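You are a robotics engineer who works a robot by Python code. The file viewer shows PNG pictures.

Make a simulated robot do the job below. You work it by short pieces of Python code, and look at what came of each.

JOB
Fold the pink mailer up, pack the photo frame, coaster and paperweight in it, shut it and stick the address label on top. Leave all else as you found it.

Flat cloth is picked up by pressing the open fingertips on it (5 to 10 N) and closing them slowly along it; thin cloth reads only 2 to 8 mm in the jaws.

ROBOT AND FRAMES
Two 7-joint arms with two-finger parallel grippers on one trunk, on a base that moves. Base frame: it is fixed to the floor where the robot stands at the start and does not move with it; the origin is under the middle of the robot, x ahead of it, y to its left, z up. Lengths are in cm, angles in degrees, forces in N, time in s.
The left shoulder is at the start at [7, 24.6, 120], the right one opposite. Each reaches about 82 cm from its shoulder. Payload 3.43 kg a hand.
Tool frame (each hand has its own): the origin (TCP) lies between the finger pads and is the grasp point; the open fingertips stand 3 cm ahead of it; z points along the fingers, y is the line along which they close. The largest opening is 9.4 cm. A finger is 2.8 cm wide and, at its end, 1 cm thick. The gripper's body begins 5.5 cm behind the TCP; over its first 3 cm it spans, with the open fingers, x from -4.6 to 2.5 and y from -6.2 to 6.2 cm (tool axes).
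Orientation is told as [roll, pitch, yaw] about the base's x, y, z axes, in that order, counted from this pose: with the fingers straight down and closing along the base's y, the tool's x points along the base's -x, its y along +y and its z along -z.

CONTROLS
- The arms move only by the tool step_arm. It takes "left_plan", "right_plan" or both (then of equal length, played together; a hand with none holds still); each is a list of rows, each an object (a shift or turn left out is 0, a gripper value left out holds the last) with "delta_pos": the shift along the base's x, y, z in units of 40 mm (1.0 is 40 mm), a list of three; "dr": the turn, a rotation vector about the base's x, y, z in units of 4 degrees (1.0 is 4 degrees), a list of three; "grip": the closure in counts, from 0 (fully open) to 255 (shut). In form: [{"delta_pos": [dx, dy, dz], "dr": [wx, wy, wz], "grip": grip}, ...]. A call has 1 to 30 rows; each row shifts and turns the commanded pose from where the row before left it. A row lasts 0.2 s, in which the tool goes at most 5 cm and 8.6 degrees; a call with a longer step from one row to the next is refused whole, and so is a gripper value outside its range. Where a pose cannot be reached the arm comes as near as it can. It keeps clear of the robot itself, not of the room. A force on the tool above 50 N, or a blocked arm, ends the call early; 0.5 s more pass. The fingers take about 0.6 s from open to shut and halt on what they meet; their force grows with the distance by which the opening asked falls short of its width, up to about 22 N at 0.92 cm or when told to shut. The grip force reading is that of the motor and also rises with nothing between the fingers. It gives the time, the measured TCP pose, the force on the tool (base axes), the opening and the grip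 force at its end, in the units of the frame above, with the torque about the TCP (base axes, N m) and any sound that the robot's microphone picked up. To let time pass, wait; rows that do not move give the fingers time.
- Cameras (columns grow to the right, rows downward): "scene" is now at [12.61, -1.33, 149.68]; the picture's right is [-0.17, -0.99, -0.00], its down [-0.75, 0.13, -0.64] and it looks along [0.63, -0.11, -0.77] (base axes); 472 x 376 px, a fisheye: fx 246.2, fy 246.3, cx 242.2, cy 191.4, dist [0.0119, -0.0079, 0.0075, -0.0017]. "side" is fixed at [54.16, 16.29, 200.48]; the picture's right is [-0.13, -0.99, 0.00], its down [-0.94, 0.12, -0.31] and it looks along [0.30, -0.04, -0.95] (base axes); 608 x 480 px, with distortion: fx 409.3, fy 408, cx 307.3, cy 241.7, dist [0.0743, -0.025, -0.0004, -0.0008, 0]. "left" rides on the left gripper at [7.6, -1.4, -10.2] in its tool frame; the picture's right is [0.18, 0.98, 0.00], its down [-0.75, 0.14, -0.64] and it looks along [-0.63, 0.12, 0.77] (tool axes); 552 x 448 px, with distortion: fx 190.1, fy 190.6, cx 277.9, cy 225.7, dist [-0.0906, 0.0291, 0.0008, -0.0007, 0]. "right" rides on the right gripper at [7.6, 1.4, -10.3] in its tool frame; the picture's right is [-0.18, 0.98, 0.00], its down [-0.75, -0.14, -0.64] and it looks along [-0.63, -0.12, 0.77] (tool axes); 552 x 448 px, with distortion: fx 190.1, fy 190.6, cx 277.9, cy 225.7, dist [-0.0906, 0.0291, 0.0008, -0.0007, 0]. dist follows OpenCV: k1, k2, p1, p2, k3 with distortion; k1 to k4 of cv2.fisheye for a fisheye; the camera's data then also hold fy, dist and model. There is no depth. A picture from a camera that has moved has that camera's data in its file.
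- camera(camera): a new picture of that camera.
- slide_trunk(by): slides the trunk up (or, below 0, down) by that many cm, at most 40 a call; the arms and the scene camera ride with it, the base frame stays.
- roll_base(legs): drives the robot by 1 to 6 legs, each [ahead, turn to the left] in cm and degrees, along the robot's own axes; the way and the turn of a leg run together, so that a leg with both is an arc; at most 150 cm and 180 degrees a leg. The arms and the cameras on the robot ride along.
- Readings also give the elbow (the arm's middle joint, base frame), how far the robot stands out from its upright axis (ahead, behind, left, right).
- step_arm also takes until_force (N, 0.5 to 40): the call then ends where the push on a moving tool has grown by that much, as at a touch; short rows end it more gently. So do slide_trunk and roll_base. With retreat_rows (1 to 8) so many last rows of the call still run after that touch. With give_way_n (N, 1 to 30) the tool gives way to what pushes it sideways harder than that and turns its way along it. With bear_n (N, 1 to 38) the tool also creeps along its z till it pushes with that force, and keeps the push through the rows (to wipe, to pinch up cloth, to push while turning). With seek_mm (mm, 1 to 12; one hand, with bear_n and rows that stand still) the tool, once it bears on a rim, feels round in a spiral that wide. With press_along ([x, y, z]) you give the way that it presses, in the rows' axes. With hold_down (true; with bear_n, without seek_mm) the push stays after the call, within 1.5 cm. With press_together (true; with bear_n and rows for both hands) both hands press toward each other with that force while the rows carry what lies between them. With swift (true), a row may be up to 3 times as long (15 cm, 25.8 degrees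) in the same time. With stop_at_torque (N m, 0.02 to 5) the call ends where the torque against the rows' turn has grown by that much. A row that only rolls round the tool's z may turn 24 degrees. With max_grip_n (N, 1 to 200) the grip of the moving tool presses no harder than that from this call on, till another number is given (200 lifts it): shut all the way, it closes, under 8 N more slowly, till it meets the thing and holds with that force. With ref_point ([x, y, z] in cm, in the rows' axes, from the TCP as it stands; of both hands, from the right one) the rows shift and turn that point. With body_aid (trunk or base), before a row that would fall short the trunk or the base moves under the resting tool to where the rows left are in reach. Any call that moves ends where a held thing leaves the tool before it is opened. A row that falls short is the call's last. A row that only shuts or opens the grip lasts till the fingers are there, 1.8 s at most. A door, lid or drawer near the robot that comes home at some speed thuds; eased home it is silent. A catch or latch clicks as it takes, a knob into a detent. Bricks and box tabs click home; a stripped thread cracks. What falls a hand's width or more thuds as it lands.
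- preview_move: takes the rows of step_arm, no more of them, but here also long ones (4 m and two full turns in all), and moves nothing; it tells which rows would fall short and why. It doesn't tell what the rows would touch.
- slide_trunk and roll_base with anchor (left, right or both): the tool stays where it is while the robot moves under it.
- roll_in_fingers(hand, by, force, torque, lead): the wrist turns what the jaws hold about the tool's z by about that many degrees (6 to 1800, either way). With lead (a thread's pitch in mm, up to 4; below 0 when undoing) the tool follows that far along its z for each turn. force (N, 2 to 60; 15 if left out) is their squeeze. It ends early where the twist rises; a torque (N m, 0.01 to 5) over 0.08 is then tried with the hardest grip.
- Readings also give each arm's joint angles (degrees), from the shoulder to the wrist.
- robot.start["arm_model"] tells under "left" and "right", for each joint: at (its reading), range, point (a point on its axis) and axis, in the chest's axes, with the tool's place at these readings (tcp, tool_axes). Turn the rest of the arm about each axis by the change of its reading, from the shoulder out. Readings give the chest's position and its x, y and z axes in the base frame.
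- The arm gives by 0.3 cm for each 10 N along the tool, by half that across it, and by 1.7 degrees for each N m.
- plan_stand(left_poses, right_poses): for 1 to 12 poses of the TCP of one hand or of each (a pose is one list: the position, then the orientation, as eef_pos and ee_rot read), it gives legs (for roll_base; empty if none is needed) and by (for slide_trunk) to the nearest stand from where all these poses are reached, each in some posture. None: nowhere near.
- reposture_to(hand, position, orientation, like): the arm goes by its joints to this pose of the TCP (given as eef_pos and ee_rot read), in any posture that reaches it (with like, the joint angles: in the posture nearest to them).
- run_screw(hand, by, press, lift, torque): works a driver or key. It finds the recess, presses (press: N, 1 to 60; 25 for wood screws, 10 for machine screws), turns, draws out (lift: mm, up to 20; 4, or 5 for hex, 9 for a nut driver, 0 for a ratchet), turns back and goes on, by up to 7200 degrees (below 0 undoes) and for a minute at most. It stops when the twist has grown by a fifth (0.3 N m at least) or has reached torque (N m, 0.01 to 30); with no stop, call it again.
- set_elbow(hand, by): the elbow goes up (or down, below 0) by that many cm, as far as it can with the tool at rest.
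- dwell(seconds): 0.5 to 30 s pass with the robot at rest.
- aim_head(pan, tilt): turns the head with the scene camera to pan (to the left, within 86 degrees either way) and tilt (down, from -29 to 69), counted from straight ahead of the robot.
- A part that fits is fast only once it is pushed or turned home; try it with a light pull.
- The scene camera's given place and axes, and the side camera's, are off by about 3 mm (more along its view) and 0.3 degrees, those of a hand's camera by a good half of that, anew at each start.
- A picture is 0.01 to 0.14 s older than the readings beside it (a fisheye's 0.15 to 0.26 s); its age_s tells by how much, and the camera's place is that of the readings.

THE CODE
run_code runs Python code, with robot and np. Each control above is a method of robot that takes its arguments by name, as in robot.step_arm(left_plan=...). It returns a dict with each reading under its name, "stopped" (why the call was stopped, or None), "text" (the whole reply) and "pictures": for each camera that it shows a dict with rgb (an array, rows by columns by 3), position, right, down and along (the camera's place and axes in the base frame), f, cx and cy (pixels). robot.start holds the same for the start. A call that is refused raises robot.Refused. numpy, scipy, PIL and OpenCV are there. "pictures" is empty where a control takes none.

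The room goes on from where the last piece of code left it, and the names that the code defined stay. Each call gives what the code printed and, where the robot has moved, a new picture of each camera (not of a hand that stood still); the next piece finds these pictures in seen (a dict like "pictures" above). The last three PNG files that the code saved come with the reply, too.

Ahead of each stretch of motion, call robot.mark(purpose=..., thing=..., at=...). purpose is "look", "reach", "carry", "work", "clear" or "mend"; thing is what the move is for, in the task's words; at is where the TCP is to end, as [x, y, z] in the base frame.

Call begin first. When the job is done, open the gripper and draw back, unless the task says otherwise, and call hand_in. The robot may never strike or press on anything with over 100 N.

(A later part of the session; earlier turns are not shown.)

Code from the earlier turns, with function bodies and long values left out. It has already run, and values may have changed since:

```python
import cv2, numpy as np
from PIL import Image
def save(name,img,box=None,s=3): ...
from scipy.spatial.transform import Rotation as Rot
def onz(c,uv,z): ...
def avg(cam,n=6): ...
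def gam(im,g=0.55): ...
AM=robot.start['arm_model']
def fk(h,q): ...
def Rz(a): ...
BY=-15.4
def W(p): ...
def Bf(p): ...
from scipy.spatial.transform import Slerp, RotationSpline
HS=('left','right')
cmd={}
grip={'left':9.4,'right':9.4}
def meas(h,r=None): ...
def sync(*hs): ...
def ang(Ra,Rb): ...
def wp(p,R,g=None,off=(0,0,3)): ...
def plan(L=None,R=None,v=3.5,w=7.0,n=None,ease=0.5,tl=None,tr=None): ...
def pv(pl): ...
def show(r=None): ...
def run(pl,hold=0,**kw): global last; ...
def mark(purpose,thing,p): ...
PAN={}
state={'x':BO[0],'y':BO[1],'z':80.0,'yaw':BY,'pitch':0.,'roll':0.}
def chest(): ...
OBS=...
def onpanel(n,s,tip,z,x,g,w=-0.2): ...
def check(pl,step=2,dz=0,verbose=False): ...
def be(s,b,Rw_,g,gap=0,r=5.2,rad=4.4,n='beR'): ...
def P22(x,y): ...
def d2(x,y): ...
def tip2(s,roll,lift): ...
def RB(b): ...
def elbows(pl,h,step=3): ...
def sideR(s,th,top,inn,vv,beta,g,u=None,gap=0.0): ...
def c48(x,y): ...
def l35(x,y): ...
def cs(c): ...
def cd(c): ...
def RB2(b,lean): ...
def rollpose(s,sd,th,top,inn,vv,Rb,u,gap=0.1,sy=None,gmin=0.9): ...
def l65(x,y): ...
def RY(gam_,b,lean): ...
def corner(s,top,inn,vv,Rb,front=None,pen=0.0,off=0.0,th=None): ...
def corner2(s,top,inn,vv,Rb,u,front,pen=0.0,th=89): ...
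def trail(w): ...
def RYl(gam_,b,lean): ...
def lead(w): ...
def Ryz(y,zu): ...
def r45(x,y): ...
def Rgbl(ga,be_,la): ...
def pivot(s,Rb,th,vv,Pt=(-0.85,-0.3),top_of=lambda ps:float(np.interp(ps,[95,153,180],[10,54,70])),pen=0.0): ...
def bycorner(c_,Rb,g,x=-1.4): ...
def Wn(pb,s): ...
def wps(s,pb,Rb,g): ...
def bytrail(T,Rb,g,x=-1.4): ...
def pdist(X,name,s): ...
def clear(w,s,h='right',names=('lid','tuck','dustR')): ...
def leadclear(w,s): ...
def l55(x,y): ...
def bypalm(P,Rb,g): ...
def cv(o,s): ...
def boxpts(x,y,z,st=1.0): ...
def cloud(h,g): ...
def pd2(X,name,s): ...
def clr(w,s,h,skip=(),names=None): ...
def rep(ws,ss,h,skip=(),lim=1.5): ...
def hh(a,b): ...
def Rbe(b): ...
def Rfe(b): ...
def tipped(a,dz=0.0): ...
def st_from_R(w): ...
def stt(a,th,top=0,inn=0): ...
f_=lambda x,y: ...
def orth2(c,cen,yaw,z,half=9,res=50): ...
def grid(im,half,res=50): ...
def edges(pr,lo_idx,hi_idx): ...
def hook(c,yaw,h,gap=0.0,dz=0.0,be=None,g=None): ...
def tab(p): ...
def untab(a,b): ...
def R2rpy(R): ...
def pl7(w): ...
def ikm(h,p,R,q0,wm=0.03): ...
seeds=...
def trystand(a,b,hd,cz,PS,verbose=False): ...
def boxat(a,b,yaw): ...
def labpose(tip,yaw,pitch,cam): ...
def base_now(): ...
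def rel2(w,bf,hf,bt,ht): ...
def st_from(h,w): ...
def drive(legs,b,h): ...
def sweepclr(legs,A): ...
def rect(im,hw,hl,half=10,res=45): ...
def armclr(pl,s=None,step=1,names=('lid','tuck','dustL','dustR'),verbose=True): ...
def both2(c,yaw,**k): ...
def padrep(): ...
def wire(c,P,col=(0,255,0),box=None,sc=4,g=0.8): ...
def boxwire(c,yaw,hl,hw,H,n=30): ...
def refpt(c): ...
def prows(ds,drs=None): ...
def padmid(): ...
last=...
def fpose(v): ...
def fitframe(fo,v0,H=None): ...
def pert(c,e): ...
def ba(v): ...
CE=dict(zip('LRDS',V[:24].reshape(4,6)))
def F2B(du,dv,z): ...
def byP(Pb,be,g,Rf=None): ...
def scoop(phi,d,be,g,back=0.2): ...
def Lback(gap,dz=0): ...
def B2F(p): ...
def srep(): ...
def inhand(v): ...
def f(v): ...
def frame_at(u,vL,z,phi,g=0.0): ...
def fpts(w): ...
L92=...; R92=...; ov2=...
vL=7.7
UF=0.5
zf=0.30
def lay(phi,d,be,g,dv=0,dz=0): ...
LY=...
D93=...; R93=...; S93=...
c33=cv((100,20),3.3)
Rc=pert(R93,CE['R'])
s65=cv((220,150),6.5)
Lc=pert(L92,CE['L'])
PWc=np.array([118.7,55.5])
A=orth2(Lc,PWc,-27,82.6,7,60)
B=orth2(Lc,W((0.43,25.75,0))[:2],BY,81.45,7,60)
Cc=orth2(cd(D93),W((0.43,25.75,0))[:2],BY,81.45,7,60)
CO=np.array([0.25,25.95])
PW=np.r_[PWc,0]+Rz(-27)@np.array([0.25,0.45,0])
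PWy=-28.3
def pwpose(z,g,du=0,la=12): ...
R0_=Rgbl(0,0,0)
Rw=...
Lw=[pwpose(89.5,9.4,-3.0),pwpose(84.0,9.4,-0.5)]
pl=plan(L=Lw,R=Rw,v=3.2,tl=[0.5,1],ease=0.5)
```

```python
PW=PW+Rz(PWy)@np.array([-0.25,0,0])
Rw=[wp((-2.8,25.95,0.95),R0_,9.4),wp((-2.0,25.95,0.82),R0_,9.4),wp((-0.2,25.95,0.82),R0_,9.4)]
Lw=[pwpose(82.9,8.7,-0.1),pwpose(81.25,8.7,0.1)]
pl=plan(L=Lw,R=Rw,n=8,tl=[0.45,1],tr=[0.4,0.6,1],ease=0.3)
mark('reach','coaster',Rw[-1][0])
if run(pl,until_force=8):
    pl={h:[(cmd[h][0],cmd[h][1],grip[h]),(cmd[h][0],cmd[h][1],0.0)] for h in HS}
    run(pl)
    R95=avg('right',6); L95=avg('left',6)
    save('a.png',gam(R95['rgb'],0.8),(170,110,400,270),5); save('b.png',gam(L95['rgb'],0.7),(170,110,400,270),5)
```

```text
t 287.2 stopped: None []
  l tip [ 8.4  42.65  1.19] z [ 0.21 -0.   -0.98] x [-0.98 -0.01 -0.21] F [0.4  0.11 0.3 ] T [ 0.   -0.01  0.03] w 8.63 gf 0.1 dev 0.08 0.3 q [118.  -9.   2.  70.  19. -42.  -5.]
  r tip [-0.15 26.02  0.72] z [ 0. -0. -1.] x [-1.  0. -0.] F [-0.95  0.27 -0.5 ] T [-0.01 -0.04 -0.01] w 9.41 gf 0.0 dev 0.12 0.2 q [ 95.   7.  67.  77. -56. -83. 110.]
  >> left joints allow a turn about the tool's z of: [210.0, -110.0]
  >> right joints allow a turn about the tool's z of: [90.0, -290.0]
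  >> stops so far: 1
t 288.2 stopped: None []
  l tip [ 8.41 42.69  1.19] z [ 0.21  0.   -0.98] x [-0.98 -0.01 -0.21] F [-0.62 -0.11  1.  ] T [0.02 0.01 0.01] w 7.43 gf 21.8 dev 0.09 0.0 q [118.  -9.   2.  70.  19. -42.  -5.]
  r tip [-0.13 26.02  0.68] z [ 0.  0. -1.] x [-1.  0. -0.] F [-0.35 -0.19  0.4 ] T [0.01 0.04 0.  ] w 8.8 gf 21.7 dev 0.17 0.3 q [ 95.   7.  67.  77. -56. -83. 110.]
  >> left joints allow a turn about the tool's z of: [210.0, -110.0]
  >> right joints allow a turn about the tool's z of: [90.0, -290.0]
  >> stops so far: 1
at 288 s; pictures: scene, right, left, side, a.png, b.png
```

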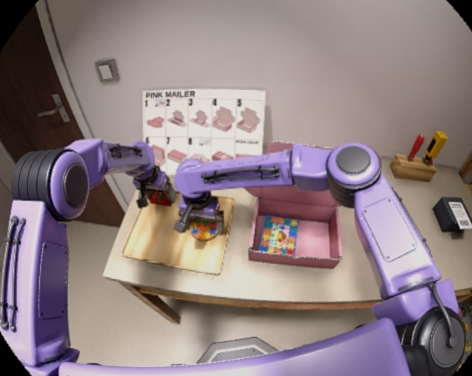

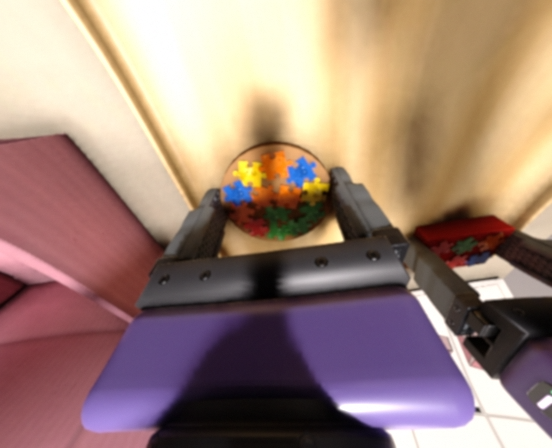

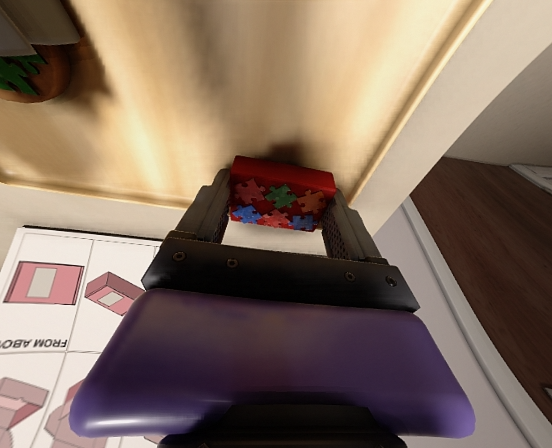

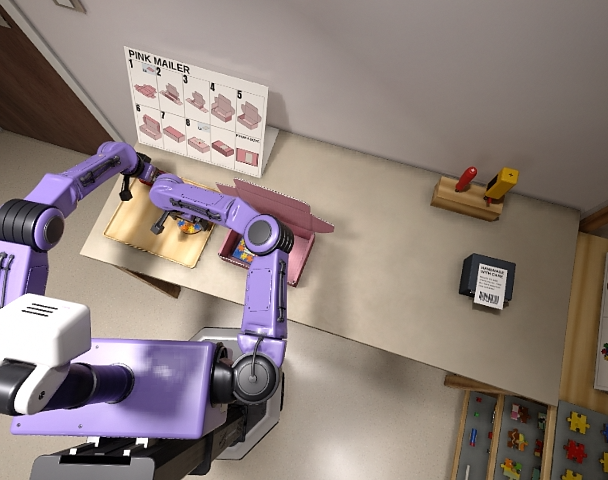

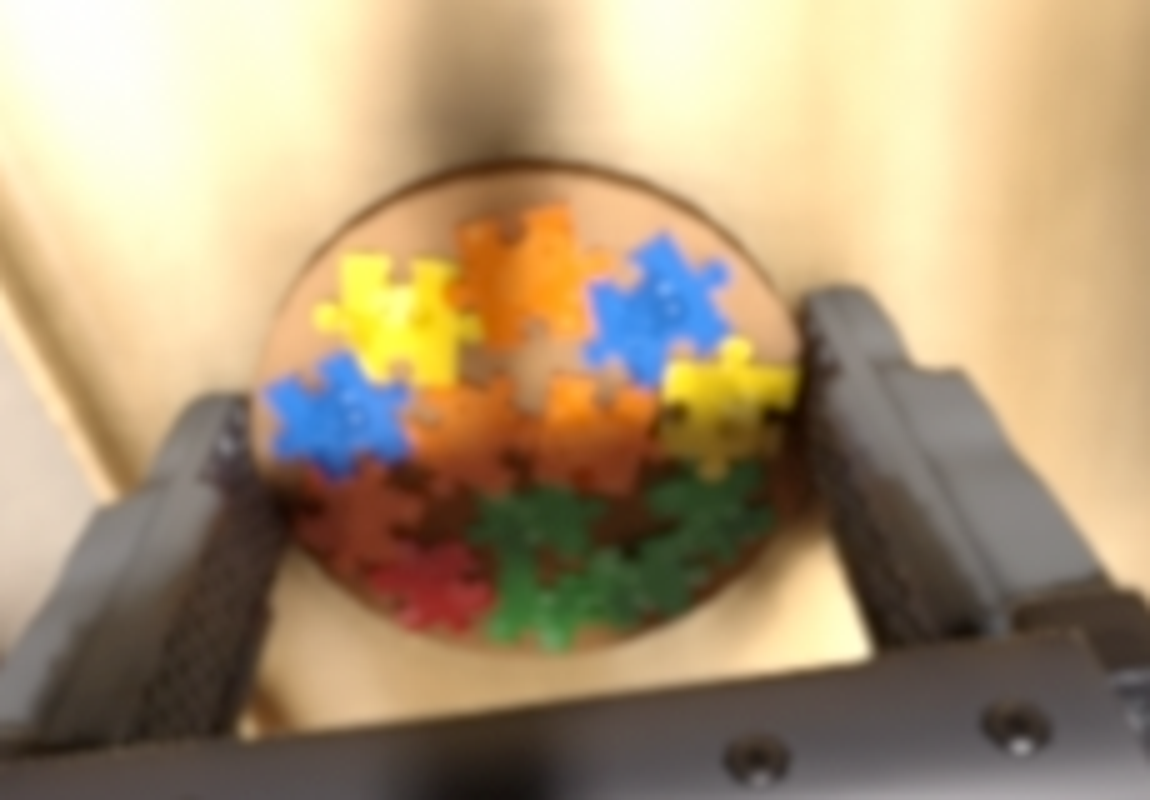

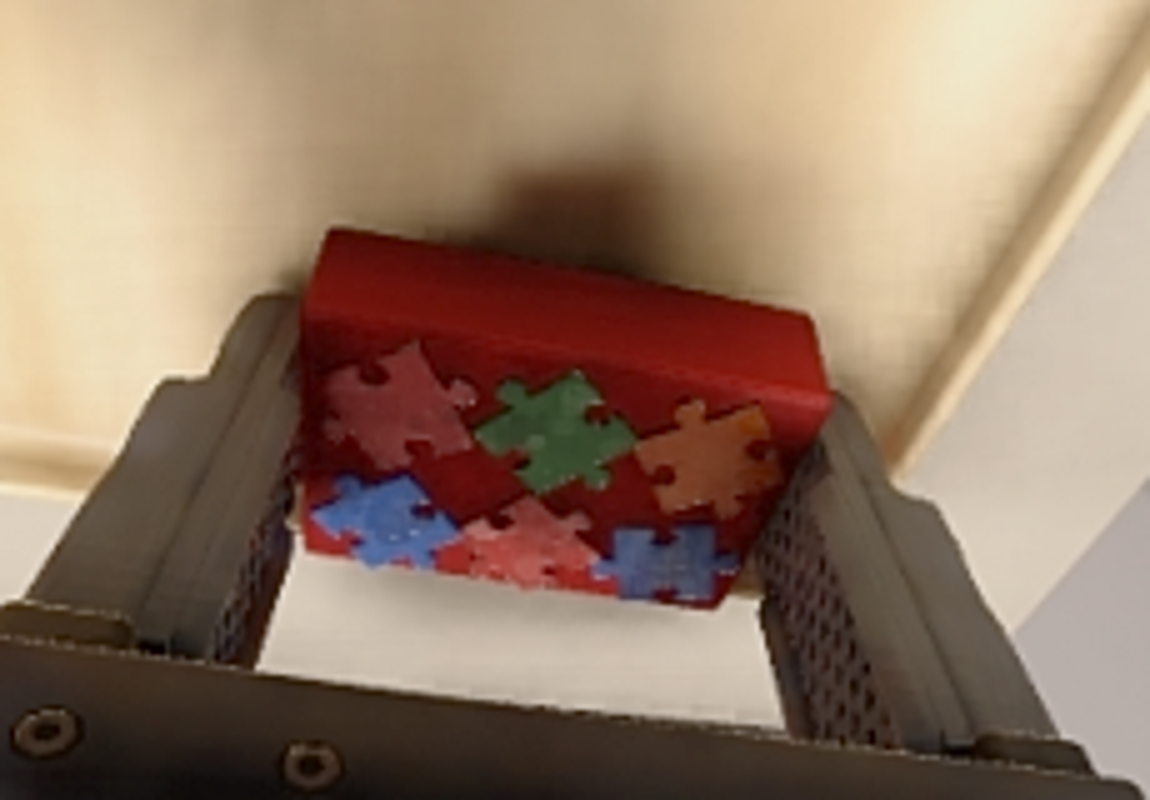

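```python
pL,RL=meas('left'); PWH=(pL+3*RL[:,2])[2]-80.56; print('tip above base of paperweight',PWH)
def pwb(tip,yaw,g=0.0): return wp(tip,Rz(PWy-BY+yaw)@Rgbl(0,0,12),g)
Rw=[wp((-0.6,25.7,3.2),R0_,0),wp((-1.6,23,8.3),R0_,0),wp((-2.0,15,10.2),R0_,0),wp((-1.4,6.5,9.6),R0_,0),wp((-0.7,4.1,6.0),R0_,0),wp((-0.4,4.05,1.6),R0_,0)]
Lw=[pwb((7.9,42.7,4.0),0),pwb((3,42.3,8.5),-8),pwb((-6,40.5,11),-24),pwb((-12.5,39,11.5),-35)]
pl=plan(L=Lw,R=Rw,v=2.4,ease=0.7)
print(len(pl['right']),[round(hh(a,b),1) for a,b in zip(pl['left'],pl['right'])])
rep([(p,R,9.0) for p,R,g in pl['right']],state,'right',lim=1.5); print(armclr({'right':pl['right']},step=2,verbose=False)); check(pl)
if pv(pl):
    mark('carry','coaster',Rw[-1][0]); run(pl,hold=1)
    R96=avg('right',6); save('a.png',gam(R96['rgb'],0.7),(130,60,440,280),3.8)
```

```text
tip above base of paperweight 0.6255571977985852
17 [np.float64(5.5), np.float64(5.6), np.float64(5.8), np.float64(6.3), np.float64(7.4), np.float64(8.8), np.float64(10.9), np.float64(13.8), np.float64(16.8), np.float64(20.0), np.float64(22.8), np.float64(24.8), np.float64(26.6), np.float64(27.4), np.float64(27.2), np.float64(27.0), np.float64(26.9)]
  tip [-0.2 26.   0.8] g 9.0 {'F:table': 0.8}
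  tip [-0.3 25.9  1.7] g 9.0 {}
  tip [-0.6 25.7  3.1] g 9.0 {}
  tip [-0.9 25.3  4.9] g 9.0 {}
  tip [-1.3 24.2  7. ] g 9.0 {}
  tip [-1.7 22.8  8.4] g 9.0 {}
  tip [-1.9 20.5  9.3] g 9.0 {}
  tip [-2.  17.6 10. ] g 9.0 {}
  tip [-2.  14.6 10.2] g 9.0 {}
  tip [-1.9 11.5 10.1] g 9.0 {}
  tip [-1.7  8.6  9.9] g 9.0 {}
  tip [-1.4  6.4  9.6] g 9.0 {}
  tip [-0.9  4.7  7.9] g 9.0 {'F:feL': 1.5, 'F:outL': 1.4, 'F:topL': 0.7, 'F:inL': 0.7}
  tip [-0.7  4.1  5.7] g 9.0 {'F:topL': 1.2, 'F:inL': 1.2}
  tip [-0.6  4.   4. ] g 9.0 {'F:topL': 1.0, 'F:inL': 1.0}
  tip [-0.5  4.   2.6] g 9.0 {'F:topL': 1.0, 'F:inL': 1.0}
  tip [-0.4  4.   1.6] g 9.0 {'F:base': 1.3, 'F:topL': 0.9, 'F:inL': 0.9}
{'right': [4.4, 4.6, 5.4, 5.8, 5.0, 3.3, 2.1, 2.0, 2.0]}
left ikerr 0.0 q [160.  10.   7. 125.   3. -32. -38.] q4 69.0 125.0 {'table': 1.0, 'card': 4.4, 'tray': 0.0, 'pw': 0.0}
right ikerr 0.0 q [103.  49.  61. 116. -67. -82. 107.] q4 77.0 118.0 {'table': 0.8, 'tray': 0.0, 'coaster': 0.0}
preview(16 rows): every row is in reach
t 292.0 stopped: None []
  l tip [-12.69  38.79  11.49] z [ 0.17 -0.12 -0.98] x [-0.81  0.55 -0.21] F [0.04 0.14 0.  ] T [-0.01 -0.02 -0.02] w 7.43 gf 22.0 dev 0.27 0.2 q [160.   9.   7. 126.   5. -32. -40.]
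  r tip [-0.71  4.2   1.73] z [ 0. -0. -1.] x [-1.  0. -0.] F [-1.15  0.85  5.8 ] T [-0.04  0.03  0.03] w 8.8 gf 21.8 dev 0.38 0.3 q [103.  49.  61. 116. -68. -82. 108.]
  >> left joints allow a turn about the tool's z of: [190.0, -140.0]
  >> right joints allow a turn about the tool's z of: [150.0, -290.0]
  >> stops so far: 1
at 292 s; pictures: scene, right, left, side, a.png
```

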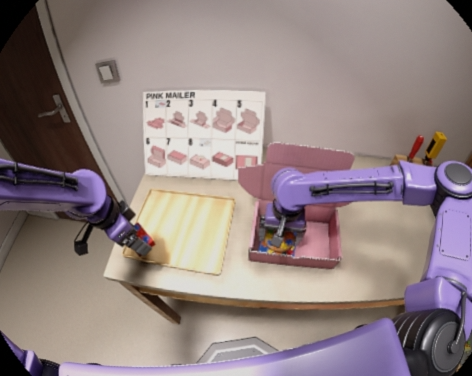

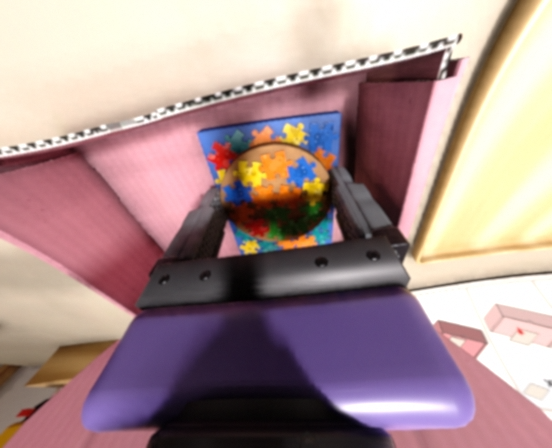

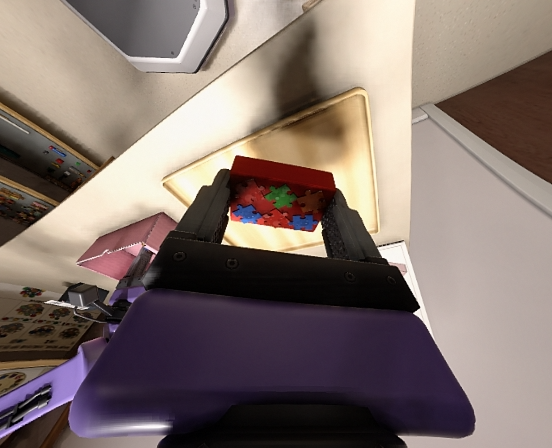

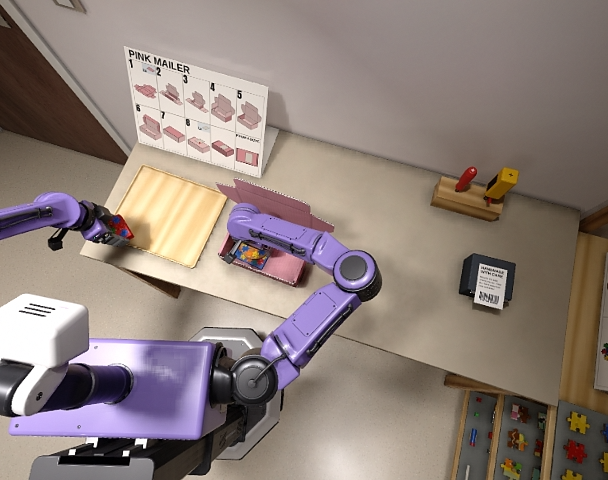

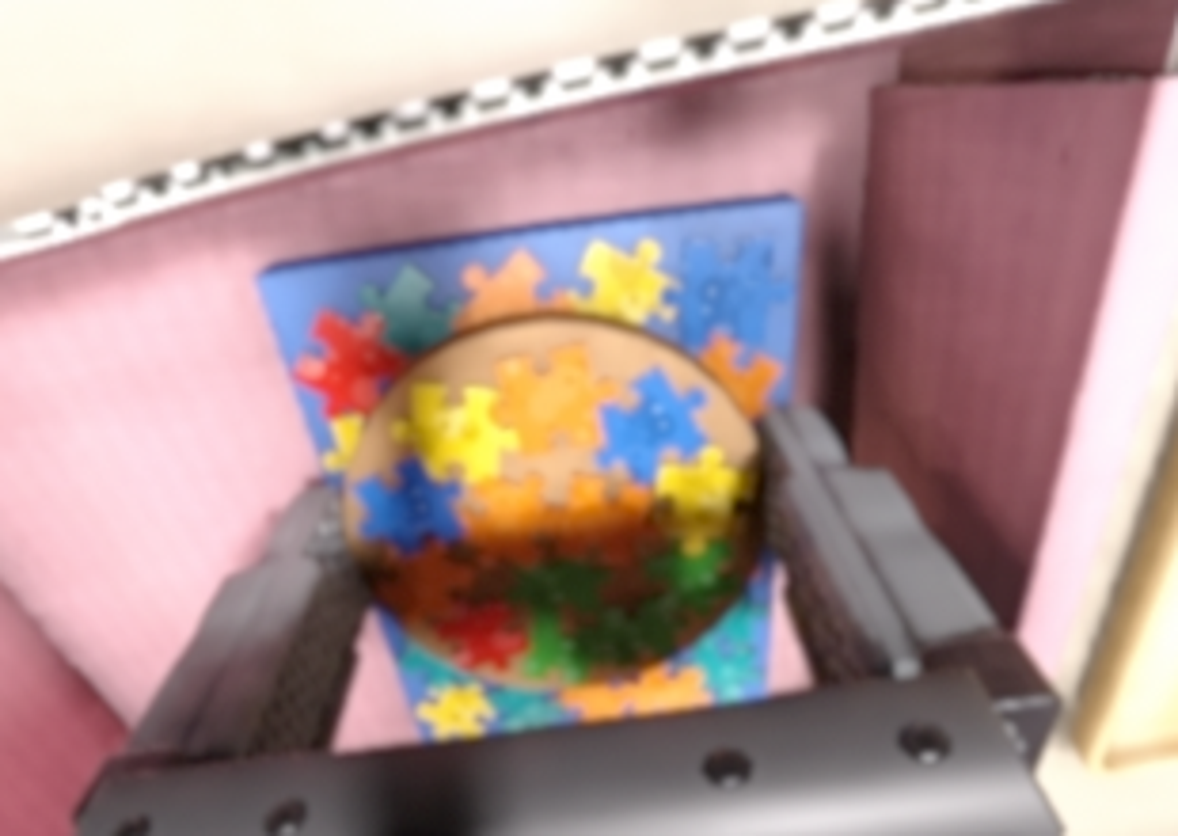

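```python
state.update(back=84,lid=10)
def lidst(al,f,th=0,back=84,s=None): return dict(s or state,back=back,lid=180-al-back,dustL=f,dustR=f,tuck=th)
def dpinch(s,h,cam,psi=48,g=0.0,back=0.0,sw=(9.4,3.9)):
    sg=1 if h=='left' else -1; p=np.radians(psi); z=np.array([-np.sin(p),-sg*np.cos(p),0]); x=cam*np.array([np.cos(p),-sg*np.sin(p),0])
    tip=np.array([14.85+sw[0],sg*(10.6+sw[1]),0])-back*z
    return onpanel('dustL' if sg>0 else 'dustR',s,tip,z,x,g,0.09)
def track_ik(h,ws,cp,cR,q,verbose=False):
    out=[]
    for p,R,g in ws:
        q,e,m=ikm(h,(p-cp)@cR,cR.T@R,q); out.append((q,e,m))
        if verbose: J=fk(h,q)[2]; print('   ',h[0],q.round(0),'e%.1f'%e,'elbow',J[3].round(0),'wrist',J[5].round(0))
    return out
def dense(ws,n=3):
    out=[]
    for a,b in zip(ws[:-1],ws[1:]):
        k=max(1,int(ang(a[1],b[1])/20)); sl=Slerp([0,1],Rot.from_matrix([a[1],b[1]]))
        out+=[(a[0]+(b[0]-a[0])*t,sl(t).as_matrix(),b[2]) for t in np.linspace(0,1,k+1)[1:]]
    return out
b_,_=base_now()
CL=[lidst(86,0),lidst(86,33),lidst(86,66),lidst(84,97),lidst(65,97),lidst(44,97)]
for hd in(-36,-44):
    cp=np.r_[b_,112.5]; cR=Rz(hd); print('heading',hd)
    o=track_ik('left',dense([rel2(cmd['left']+(0,),b_,-9.6,b_,hd),pwb((-1.5,0,10),-90),pwb((-0.5,-5.5,1),-90)]),cp,cR,np.array(last['left_joint angles'])); print(' pw',o[-1][0].round(0),round(o[-1][1],1))
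    for h in HS:
        for cam in(1,-1):
            ws=[dpinch(s,h,cam) for s in CL]; best=None
            for sd in seeds[h]+[np.array([100,50,40,90,0,-60,a]) for a in(-150.,150.)]:
                q=ikm(h,(ws[0][0]-cp)@cR,cR.T@ws[0][1],sd)[0]; o=track_ik(h,[ws[0]]+dense(ws),cp,cR,q); sc=min(m if e<0.3 else -e for q,e,m in o)
                if best is None or sc>best[0]: best=(sc,o)
            print(' ',h,'cam',cam,'margin %.0f'%best[0],best[1][0][0].round(0),best[1][len(best[1])//2][0].round(0),best[1][-1][0].round(0))
```

```text
heading -36
 pw [117.  -4.  41.  87. -31. -42. -14.] 0.0
  left cam 1 margin 9 [146.  21.   8. 102.  43. -52.  81.] [146.  10.  41. 128.  53.  67. 112.] [114. -11.  35. 127. -23. 148. 109.]
  left cam -1 margin 9 [136.  46.  31. 102.  -4. -49. -66.] [147.   9.  41. 128.  53.  65. -67.] [114. -11.  35. 127. -23. 148. -71.]
  right cam 1 margin 6 [ 83.  48. 101.  81.  96.  89. -96.] [ 79.  45.  98. 129.   3. 105.  49.] [ 60.  47.  74. 132. -74. 109.  72.]
  right cam -1 margin 6 [126.  34.  33.  82.  14. -68. -79.] [150.  11.  32. 129.  46.  47. -66.] [117.  -4.  25. 132. -36. 133. -61.]
heading -44
 pw [126.  -4.  29.  97. -16. -31. -25.] 0.0
  left cam 1 margin 2 [131.  71.  44. 110. -32. -58. 137.] [142.  26.  42. 135.  42.  82. 105.] [117. -12.  30. 132. -14. 148. 120.]
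  left cam -1 margin 2 [141.  67.  32. 110. -26. -54. -49.] [129.  37.  53. 135. -91. -98. 152.] [  47.   41.   83.  132. -161. -152.  163.]
  right cam 1 margin 13 [  86.   33.   98.   70.   97.   91. -101.] [ 79.  34.  97. 121.   5. 102.  47.] [ 62.  39.  75. 127. -69. 102.  74.]
  right cam -1 margin 13 [118.  22.  41.  70.  17. -74. -78.] [150.  -1.  35. 121.  51.  37. -62.] [115.  -4.  31. 127. -37. 125. -63.]
at 292 s; pictures: none, as the robot has not moved
```

```python
print(PAN)
show()
a=avg('side',3); b=avg('scene',3); c=avg('right',3)
save('A1.png',a['rgb'],None,2) if isinstance(a,dict) else None
save('A2.png',b['rgb'],None,2)
save('A3.png',c['rgb'],None,2)
```

```text
{'base': (None, None, None, [(-7.55, -11.7), (7.55, -11.7), (7.55, 11.7), (-7.55, 11.7)]), 'front': ('base', (-7.55, 0), (0, 1, 0), [(-7.55, -11.45), (-14.75, -11.45), (-14.75, 11.45), (-7.55, 11.45)]), 'back': ('base', (7.55, 0), (0, -1, 0), [(7.55, -11.45), (14.85, -11.45), (14.85, 11.45), (7.55, 11.45)]), 'lid': ('back', (14.85, 0), (0, -1, 0), [(14.85, -10.6), (29.75, -10.6), (29.75, 10.6), (14.85, 10.6)]), 'tuck': ('lid', (29.75, 0), (0, -1, 0), [(29.75, -10.3), (35, -10.2), (36.2, -9.7), (36.6, -8.6), (36.6, 8.6), (36.2, 9.7), (35, 10.2), (29.75, 10.3)]), 'feL': ('front', (0, 11.45), (1, 0, 0), [(-7.85, 11.45), (-7.85, 18.5), (-13.1, 18.5), (-14.25, 16.2), (-14.55, 11.45)]), 'beL': ('back', (0, 11.45), (1, 0, 0), [(7.85, 11.45), (7.85, 18.5), (13.1, 18.5), (14.25, 16.2), (14.55, 11.45)]), 'outL': ('base', (0, 11.7), (1, 0, 0), [(-7.65, 11.7), (-7.65, 18.85), (7.65, 18.85), (7.65, 11.7)]), 'topL': ('outL', (0, 18.85), (1, 0, 0), [(-7.35, 18.85), (-7.35, 19.65), (7.35, 19.65), (7.35, 18.85)]), 'inL': ('topL', (0, 19.65), (1, 0, 0), [(-7.3, 19.65), (-7.05, 26.7), (7.05, 26.7), (7.3, 19.65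)]), 'dustL': ('lid', (0, 10.6), (1, 0, 0), [(15.1, 10.6), (15.9, 12.8), (17.6, 14.7), (21, 16.8), (23, 17.1), (26.9, 17.0), (29.2, 10.6)]), 'feR': ('front', (0, -11.45), (-1, 0, 0), [(-7.85, -11.45), (-7.85, -18.5), (-13.1, -18.5), (-14.25, -16.2), (-14.55, -11.45)]), 'beR': ('back', (0, -11.45), (-1, 0, 0), [(7.85, -11.45), (7.85, -18.5), (13.1, -18.5), (14.25, -16.2), (14.55, -11.45)]), 'outR': ('base', (0, -11.7), (-1, 0, 0), [(-7.65, -11.7), (-7.65, -18.85), (7.65, -18.85), (7.65, -11.7)]), 'topR': ('outR', (0, -18.85), (-1, 0, 0), [(-7.35, -18.85), (-7.35, -19.65), (7.35, -19.65), (7.35, -18.85)]), 'inR': ('topR', (0, -19.65), (-1, 0, 0), [(-7.3, -19.65), (-7.05, -26.7), (7.05, -26.7), (7.3, -19.65)]), 'dustR': ('lid', (0, -10.6), (-1, 0, 0), [(15.1, -10.6), (15.9, -12.8), (17.6, -14.7), (21, -16.8), (23, -17.1), (26.9, -17.0), (29.2, -10.6)])}
t 292.0 stopped: None []
  l tip [-12.69  38.79  11.49] z [ 0.17 -0.12 -0.98] x [-0.81  0.55 -0.21] F [0.04 0.14 0.  ] T [-0.01 -0.02 -0.02] w 7.43 gf 22.0 dev 0.27 0.2 q [160.   9.   7. 126.   5. -32. -40.]
  r tip [-0.71  4.2   1.73] z [ 0. -0. -1.] x [-1.  0. -0.] F [-1.15  0.85  5.8 ] T [-0.04  0.03  0.03] w 8.8 gf 21.8 dev 0.38 0.3 q [103.  49.  61. 116. -68. -82. 108.]
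  >> left joints allow a turn about the tool's z of: [190.0, -140.0]
  >> right joints allow a turn about the tool's z of: [150.0, -290.0]
  >> stops so far: 1
at 292 s; pictures: A1.png, A2.png, A3.png
```

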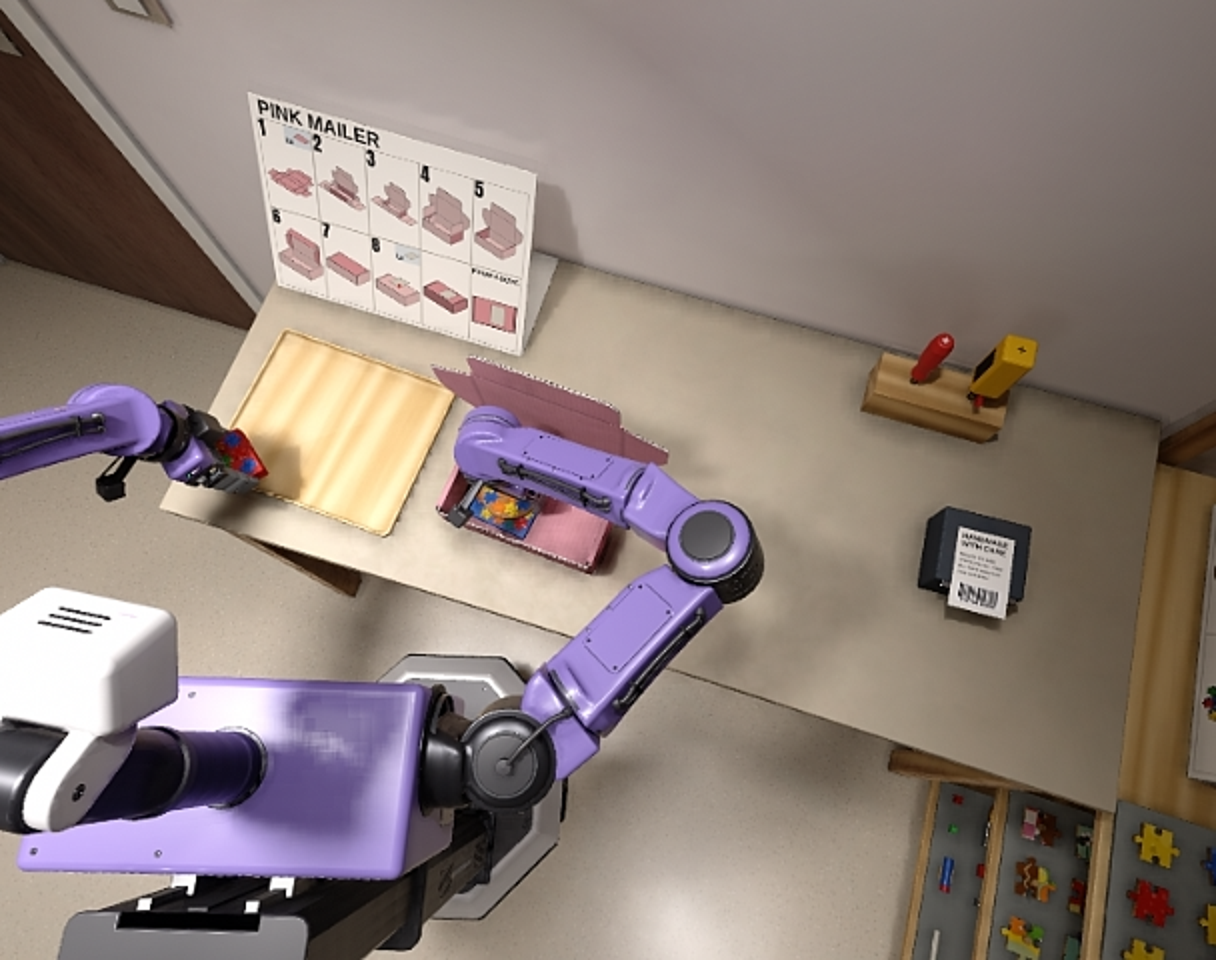

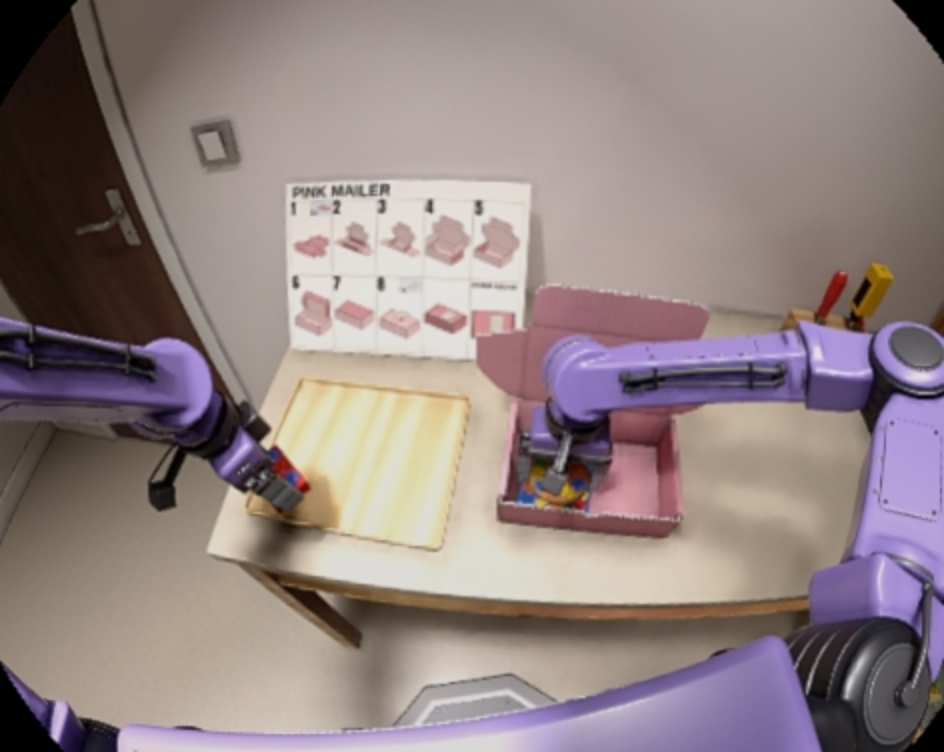

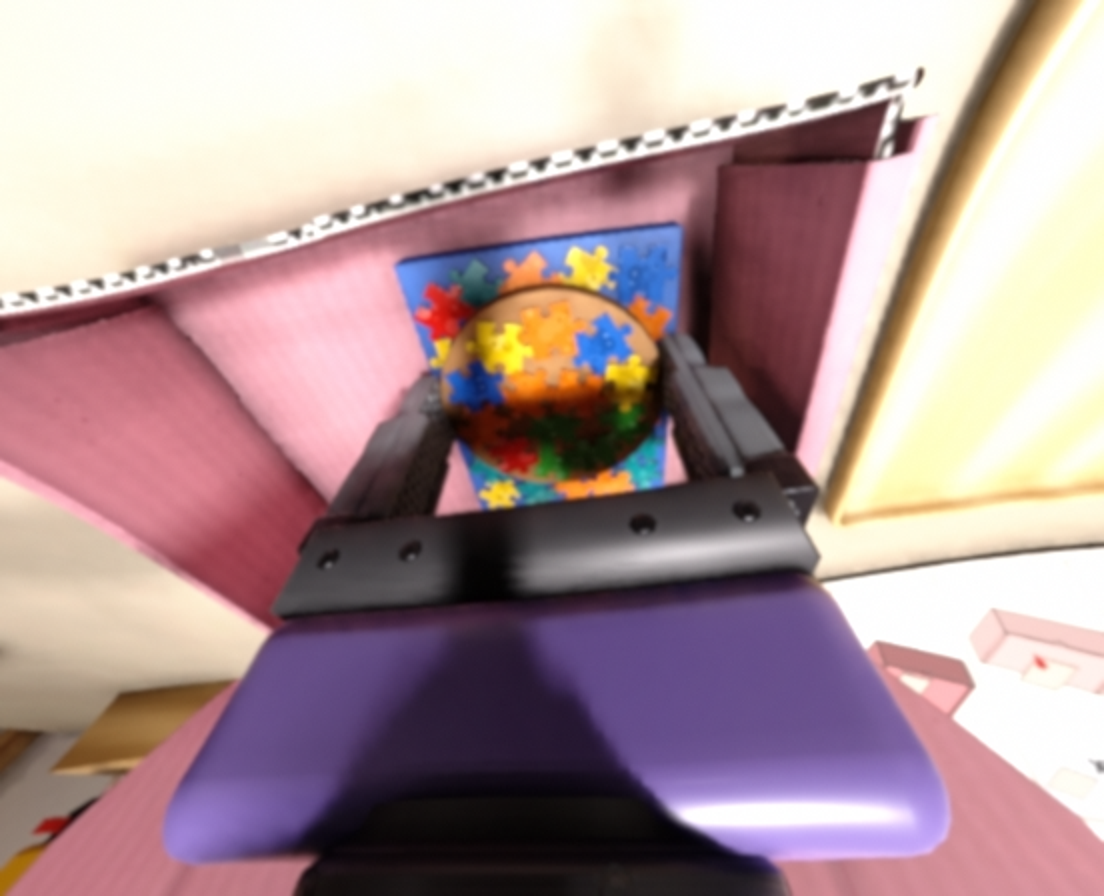

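```python
b0,h0=base_now(); cp0,cR0=chest(); print(b0,h0,cp0, 'stands out',last.get('stands out'), [k for k in last.keys()])
print(AM['left']['range'],AM['right']['range'])
def flapseq(h,cam,psi):
    ws=[dpinch(lidst(86,0),h,cam,psi,4.0,6.0)]
    for al,f in [(86,0),(84,25),(82,50),(80,75),(76,97),(65,97),(54,97),(44,97)]:
        ws.append(dpinch(lidst(al,f),h,cam,psi))
    return ws
qL0=np.array(last['left_joint angles']); qR0=np.array(last['right_joint angles'])
import time
t0=time.time()
for psi in (48,60):
  for d in (0,5,10):
    for tn in (-24,-32):
        b,h=drive([[-d,tn]],b0,h0)[-1]
        for cz in (112.5,120):
            cp=np.r_[b,cz]; cR=Rz(h)
            oL=track_ik('left',flapseq('left',-1,psi),cp,cR,np.array([136,46,31,102,-4,-49,-66.]))
            oR=track_ik('right',flapseq('right',-1,psi),cp,cR,np.array([126,34,33,82,14,-68,-79.]))
            oP=track_ik('left',[pwb((-0.5,-5.5,1.0),-90)],cp,cR,qL0)
            print(psi,d,tn,cz,'L',round(min(o[2] for o in oL)),'e%.1f'%max(o[1] for o in oL),oL[-1][0].round(0),'R',round(min(o[2] for o in oR)),'e%.1f'%max(o[1] for o in oR),oR[-1][0].round(0),'P',round(oP[0][2]),'e%.1f'%oP[0][1],oP[0][0].round(0))
print(time.time()-t0)
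```

```text
[52.51 51.24] -9.6 [ 52.59  51.4  112.46] stands out [49.0, 27.2, 34.3, 52.2] ['stopped', 'text', 't', 'left_eef_pos', 'left_ee_rot', 'left_contact_force', 'left_torque', 'left_gripper_width', 'left_finger_force', 'left_joint angles', 'left_elbow', 'right_eef_pos', 'right_ee_rot', 'right_contact_force', 'right_torque', 'right_gripper_width', 'right_finger_force', 'right_joint angles', 'right_elbow', "left joints allow a turn about the tool's z of", "right joints allow a turn about the tool's z of", 'trunk travel left (down, up)', 'robot x, y, heading', 'stands out', 'chest position', 'chest axes', 'head pan, tilt', 'stops so far', 'pictures']
[[-66.0, 170.0], [-23.0, 147.0], [-147.0, 147.0], [2.0, 144.0], [-164.0, 164.0], [-164.0, 164.0], [-172.0, 172.0]] [[-66.0, 170.0], [-23.0, 147.0], [-147.0, 147.0], [2.0, 144.0], [-164.0, 164.0], [-164.0, 164.0], [-172.0, 172.0]]
48 0 -24 112.5 L 8 e0.0 [112. -10.  37. 126. -27. 148. -75.] R 4 e0.0 [117.  -4.  23. 134. -36. 136. -61.] P 18 e0.0 [114.  -5.  44.  84. -34. -46. -12.]
48 0 -24 120 L 10 e0.0 [ 98. -13.  30. 115. -36. 152. -76.] R 11 e0.0 [101.  -3.  20. 122. -49. 143. -67.] P 17 e0.0 [101.  -6.  44.  78. -46. -43.  -9.]
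48 0 -32 112.5 L 2 e0.9 [  50.   39.   80.  131. -159. -151.  163.] R 11 e0.0 [115.  -4.  29. 129. -37. 128. -63.] P 19 e0.0 [124.  -4.  32.  94. -20. -34. -22.]
48 0 -32 120 L 4 e0.0 [101. -16.  24. 119. -23. 152. -63.] R 17 e0.0 [ 99.  -3.  25. 117. -48. 133. -68.] P 18 e0.0 [111.  -5.  31.  88. -34. -30. -16.]
48 5 -24 112.5 L 16 e0.0 [112.  -4.  35. 121. -25. 135. -70.] R 13 e0.0 [119.  -3.  23. 126. -27. 122. -53.] P 18 e0.0 [110.  -5.  43.  73. -28. -52. -20.]
48 5 -24 120 L 19 e0.0 [ 96.  -4.  31. 110. -38. 140. -75.] R 20 e0.0 [103.  -3.  20. 115. -37. 128. -58.] P 17 e0.0 [ 97.  -6.  45.  66. -39. -49. -19.]
48 5 -32 112.5 L 9 e0.0 [116.  -4.  29. 127. -19. 139. -64.] R 20 e0.0 [115.  -3.  29. 120. -29. 115. -57.] P 19 e0.0 [120.  -4.  30.  84. -13. -40. -30.]
48 5 -32 120 L 12 e0.0 [100.  -5.  25. 115. -30. 145. -68.] R 20 e0.0 [100.  -3.  26. 109. -39. 119. -61.] P 19 e0.0 [108.  -4.  29.  77. -23. -36. -27.]
48 10 -24 112.5 L 19 e0.0 [114.  -4.  31. 115. -17. 121. -61.] R 20 e0.0 [118.  -3.  23. 117. -21. 110. -49.] P 17 e0.0 [103.  -6.  46.  58. -25. -61. -25.]
48 10 -24 120 L 19 e0.0 [ 99.  -4.  29. 104. -27. 125. -64.] R 20 e0.0 [103.  -3.  21. 107. -30. 115. -52.] P 16 e0.0 [ 90.  -7.  49.  50. -36. -59. -26.]
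48 10 -32 112.5 L 17 e0.0 [118.  -4.  25. 121. -11. 124. -54.] R 9 e1.2 [114.  -3.  29. 111. -24. 103. -53.] P 19 e0.0 [114.  -4.  28.  71.  -8. -48. -34.]
48 10 -32 120 L 19 e0.0 [102.  -4.  22. 110. -21. 129. -58.] R 9 e1.0 [ 99.  -3.  28. 100. -33. 107. -56.] P 19 e0.0 [102.  -4.  29.  64. -16. -44. -34.]
60 0 -24 112.5 L 9 e0.0 [120.  -4.  41. 131.  -6. 124. -62.] R 3 e0.0 [129.  -3.  25. 139. -14. 108. -43.] P 18 e0.0 [114.  -5.  44.  84. -34. -46. -12.]
60 0 -24 120 L 16 e0.0 [102.  -4.  36. 122. -23. 133. -68.] R 10 e0.0 [111.  -3.  21. 129. -26. 118. -49.] P 17 e0.0 [101.  -6.  44.  78. -46. -43.  -9.]
60 0 -32 112.5 L 4 e0.0 [  49.   41.   88.  137. -149. -146.  156.] R 9 e0.0 [127.  -3.  30. 133. -15. 102. -47.] P 19 e0.0 [124.  -4.  32.  94. -20. -34. -22.]
60 0 -32 120 L 8 e0.0 [105.  -4.  31. 127. -17. 136. -60.] R 17 e0.0 [109.  -3.  27. 124. -27. 111. -53.] P 18 e0.0 [111.  -5.  31.  88. -34. -30. -16.]
60 5 -24 112.5 L 15 e0.0 [123.  -4.  36. 126.  -0. 110. -54.] R 12 e0.0 [129.  -3.  23. 131. -10.  97. -40.] P 18 e0.0 [110.  -5.  43.  73. -28. -52. -20.]
60 5 -24 120 L 19 e0.0 [106.  -4.  32. 117. -14. 117. -58.] R 19 e0.0 [112.  -3.  21. 121. -20. 106. -44.] P 17 e0.0 [ 97.  -6.  45.  66. -39. -49. -19.]
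60 5 -32 112.5 L 9 e0.0 [127.  -4.  30. 132.   4. 111. -47.] R 16 e0.0 [126.  -3.  30. 125. -11.  92. -45.] P 19 e0.0 [120.  -4.  30.  84. -13. -40. -30.]
60 5 -32 120 L 17 e0.0 [110.  -4.  27. 122.  -9. 120. -51.] R 20 e0.0 [110.  -3.  27. 116. -21.  99. -49.] P 19 e0.0 [108.  -4.  29.  77. -23. -36. -27.]
60 10 -24 112.5 L 8 e0.0 [124.  -3.  31. 120.   3.  98. -49.] R 19 e0.0 [128.  -3.  23. 122.  -6.  87. -38.] P 17 e0.0 [103.  -6.  46.  58. -25. -61. -25.]
60 10 -24 120 L 19 e0.0 [108.  -3.  29. 111.  -8. 105. -52.] R 20 e0.0 [112.  -3.  21. 113. -14.  95. -42.] P 16 e0.0 [ 90.  -7.  49.  50. -36. -59. -26.]
60 10 -32 112.5 L 13 e0.0 [128.  -3.  25. 126.   7.  99. -42.] R 10 e0.5 [123.  -3.  30. 115.  -8.  83. -44.] P 19 e0.0 [114.  -4.  28.  71.  -8. -48. -34.]
60 10 -32 120 L 20 e0.0 [112.  -3.  23. 116.  -3. 107. -45.] R 13 e0.1 [108.  -3.  28. 106. -17.  89. -47.] P 19 e0.0 [102.  -4.  29.  64. -16. -44. -34.]
64.136314868927
at 292 s; pictures: none, as the robot has not moved
```

```python
print(OBS.keys())
Rv=Rgbl(0,0,0)
wsR=[wp((-0.71,4.2,1.85),Rv,9.4),wp((-0.71,4.1,4),Rv,9.4),wp((-0.9,3.8,9.0),Rv,9.4),wp((-2.0,1.5,12.5),Rgbl(-12,0,0),7.0)]
rep(wsR,state,'right',lim=2.5)
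legs=[[-6,-27]]
tr=drive(legs,b0,h0)
for b,h in tr[::2]:
    wl=rel2((cmd['left'][0],cmd['left'][1],7.4),b0,h0,b,h); wr=rel2(wsR[-1],b0,h0,b,h)
    cl=clr(wl,state,'left'); cr=clr(wr,state,'right')
    print(round(h),'L',Bf(wl[0]+3*wl[1][:,2]).round(1),min(cl,key=cl.get),round(min(cl.values()),1),'R',Bf(wr[0]+3*wr[1][:,2]).round(1),min(cr,key=cr.get),round(min(cr.values()),1))
print(tr[-1], Bf(np.r_[tr[-1][0],80]))
print('x axes',Rz(BY).T@wl[1],Rz(BY).T@wr[1])
print(Rz(BY).T@flapseq('right',-1,52)[0][1], Bf(flapseq('right',-1,52)[0][0]))
```

```text
dict_keys(['disp', 'block', 'red', 'yel', 'card', 'tray', 'coaster', 'pw'])
  tip [-0.7  4.2  1.8] g 9.4 {'F:base': 1.5, 'B:lid': 2.3, 'B:tuck': 1.8, 'F:feL': 1.2, 'F:beL': 1.3, 'F:outL': 1.4, 'F:topL': 0.6, 'F:inL': 0.6, 'F:table': 1.8}
  tip [-0.7  4.1  4. ] g 9.4 {'B:lid': 2.1, 'B:tuck': 1.7, 'F:feL': 1.3, 'F:beL': 1.5, 'F:outL': 1.5, 'F:topL': 0.7, 'F:inL': 0.7}
  tip [-0.9  3.8  9. ] g 9.4 {'B:lid': 2.0, 'B:tuck': 2.0, 'F:topL': 2.1, 'F:inL': 2.1}
  tip [-2.   1.5 12.5] g 7.0 {}
-10 L [-12.5  39.   11.5] F:table 11.2 R [-2.   1.5 12.5] B:tuck 2.5
-14 L [-11.   35.9  11.5] F:table 11.2 R [-3.5 -2.3 12.5] B:tuck 4.1
-19 L [-9.8 32.6 11.5] F:table 11.2 R [-5.3 -6.1 12.5] F:topR 5.0
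-23 L [-8.8 29.3 11.5] F:table 11.2 R [-7.3 -9.6 12.5] F:front 5.0
-28 L [-8.1 25.9 11.5] F:table 11.2 R [ -9.7 -13.   12.5] F:front 5.0
-32 L [-7.6 22.4 11.5] F:outL 8.8 R [-12.3 -16.2  12.5] F:front 5.4
-37 L [-7.5 19.  11.5] F:front 6.5 R [-15.1 -19.2  12.5] F:front 7.6
(array([47.04, 53.57]), -36.6) [-53.44   5.87   0.  ]
x axes [[-0.47  0.88  0.1 ]
 [ 0.86  0.48 -0.18]
 [-0.21  0.   -0.98]] [[-0.97  0.26  0.  ]
 [ 0.26  0.97  0.  ]
 [ 0.    0.   -1.  ]]
[[ 0.04 -1.    0.05]
 [-0.79  0.    0.62]
 [-0.61 -0.07 -0.79]] [  7.16 -20.04  23.9 ]
at 292 s; pictures: none, as the robot has not moved
```

```python
print(Bf(cmd['right'][0]+3*cmd['right'][1][:,2]))
p0=Bf(cmd['right'][0]+3*cmd['right'][1][:,2])
wsR=[wp((p0[0],p0[1],p0[2]+0.15),Rv,9.4),wp((p0[0],p0[1]-0.05,4),Rv,9.4),wp((-0.9,3.8,9.0),Rv,9.4),wp((-2.0,1.5,12.5),Rgbl(-12,0,0),7.0)]
grip['right']=8.8
pl=plan(R=wsR,n=12,ease=0.0,tr=[0.25,0.45,0.72,1.0])
pl['right']=[(p,R,9.4 if 0<i<9 else g) for i,(p,R,g) in enumerate(pl['right'])]
for w in pl['right']: print(Bf(w[0]+3*w[1][:,2]).round(2),round(w[2],1))
if pv(pl):
    mark('clear','coaster',wsR[-1][0]); run(pl)
```

```text
[-0.4   4.05  1.6 ]
[-0.4   4.05  1.6 ] 8.8
[-0.4   4.05  1.62] 9.4
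[-0.4   4.05  1.67] 9.4
[-0.4   4.05  1.75] 9.4
[-0.4   4.03  2.35] 9.4
[-0.4   4.01  3.52] 9.4
[-0.43  3.99  4.8 ] 9.4
[-0.56  3.95  6.43] 9.4
[-0.76  3.87  8.1 ] 9.4
[-0.99  3.72  9.44] 9.1
[-1.27  3.24 10.6 ] 8.4
[-1.61  2.46 11.63] 7.7
[-2.   1.5 12.5] 7.0
preview(12 rows): every row is in reach
t 295.6 stopped: None []
  l tip [-12.47  38.8   11.49] z [ 0.17 -0.12 -0.98] x [-0.81  0.55 -0.2 ] F [ 0.3  -0.75 -1.1 ] T [-0.01  0.   -0.02] w 7.43 gf 21.9 dev 0.21 0.2 q [160.   9.   7. 126.   5. -32. -39.]
  r tip [-2.    1.54 12.49] z [ 0.01  0.   -1.  ] x [-0.98 -0.2  -0.01] F [-0.73  0.28 -0.2 ] T [ 0.04 -0.   -0.01] w 7.03 gf 0.0 dev 0.04 0.4 q [117.  58.  65. 124. -50. -97.  99.]
  >> right joints allow a turn about the tool's z of: [160.0, -310.0]
  >> stops so far: 1
at 296 s; pictures: scene, right, side
```

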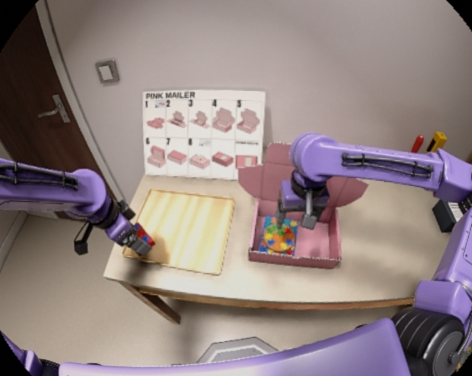

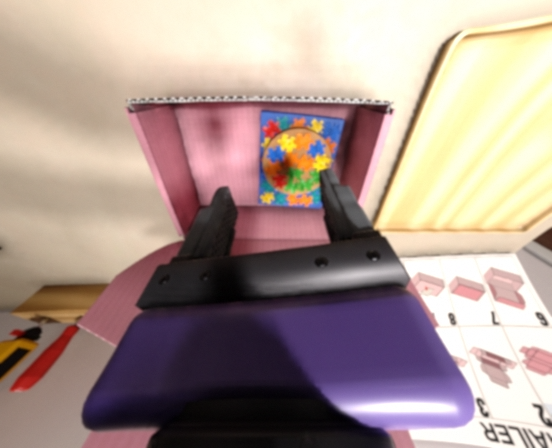

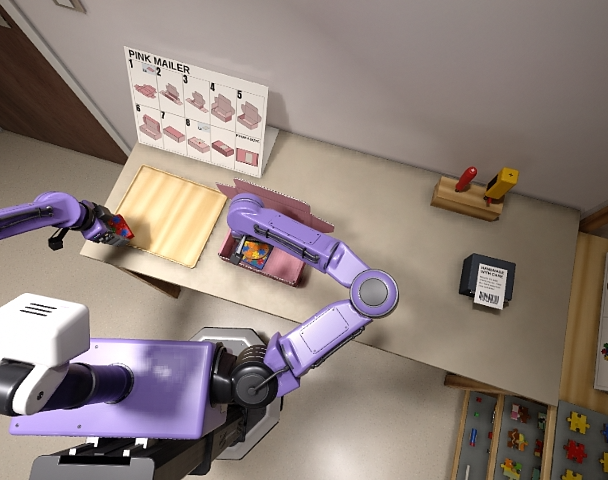

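```python
mark('carry','paperweight',pwb((-0.5,-5.5,1.0),-90)[0])
last=robot.roll_base(legs=[[-6,-27]]); sync(); show(); print(base_now(),chest()[0], last['trunk travel left (down, up)'])
```

```text
t 297.8 stopped: None []
  l tip [-7.78 18.39 11.54] z [ 0.1  -0.18 -0.98] x [-0.46  0.86 -0.21] F [-0.17 -0.32 -0.4 ] T [ 0.03 -0.01  0.02] w 7.43 gf 21.9 dev 0.00 0.0 q [160.   9.   7. 126.   5. -32. -39.]
  r tip [-15.66 -19.58  12.34] z [ 0.01 -0.   -1.  ] x [-0.96  0.27 -0.01] F [-0.24  0.44  0.  ] T [-0.03 -0.04  0.  ] w 7.03 gf 0.1 dev 0.00 0.0 q [117.  58.  65. 124. -50. -97.  99.]
  >> stops so far: 1
(array([47.18, 53.75]), -37.3) [ 46.99  53.75 112.43] [-70.5, 13.5]
at 298 s; pictures: scene, right, left, side
```

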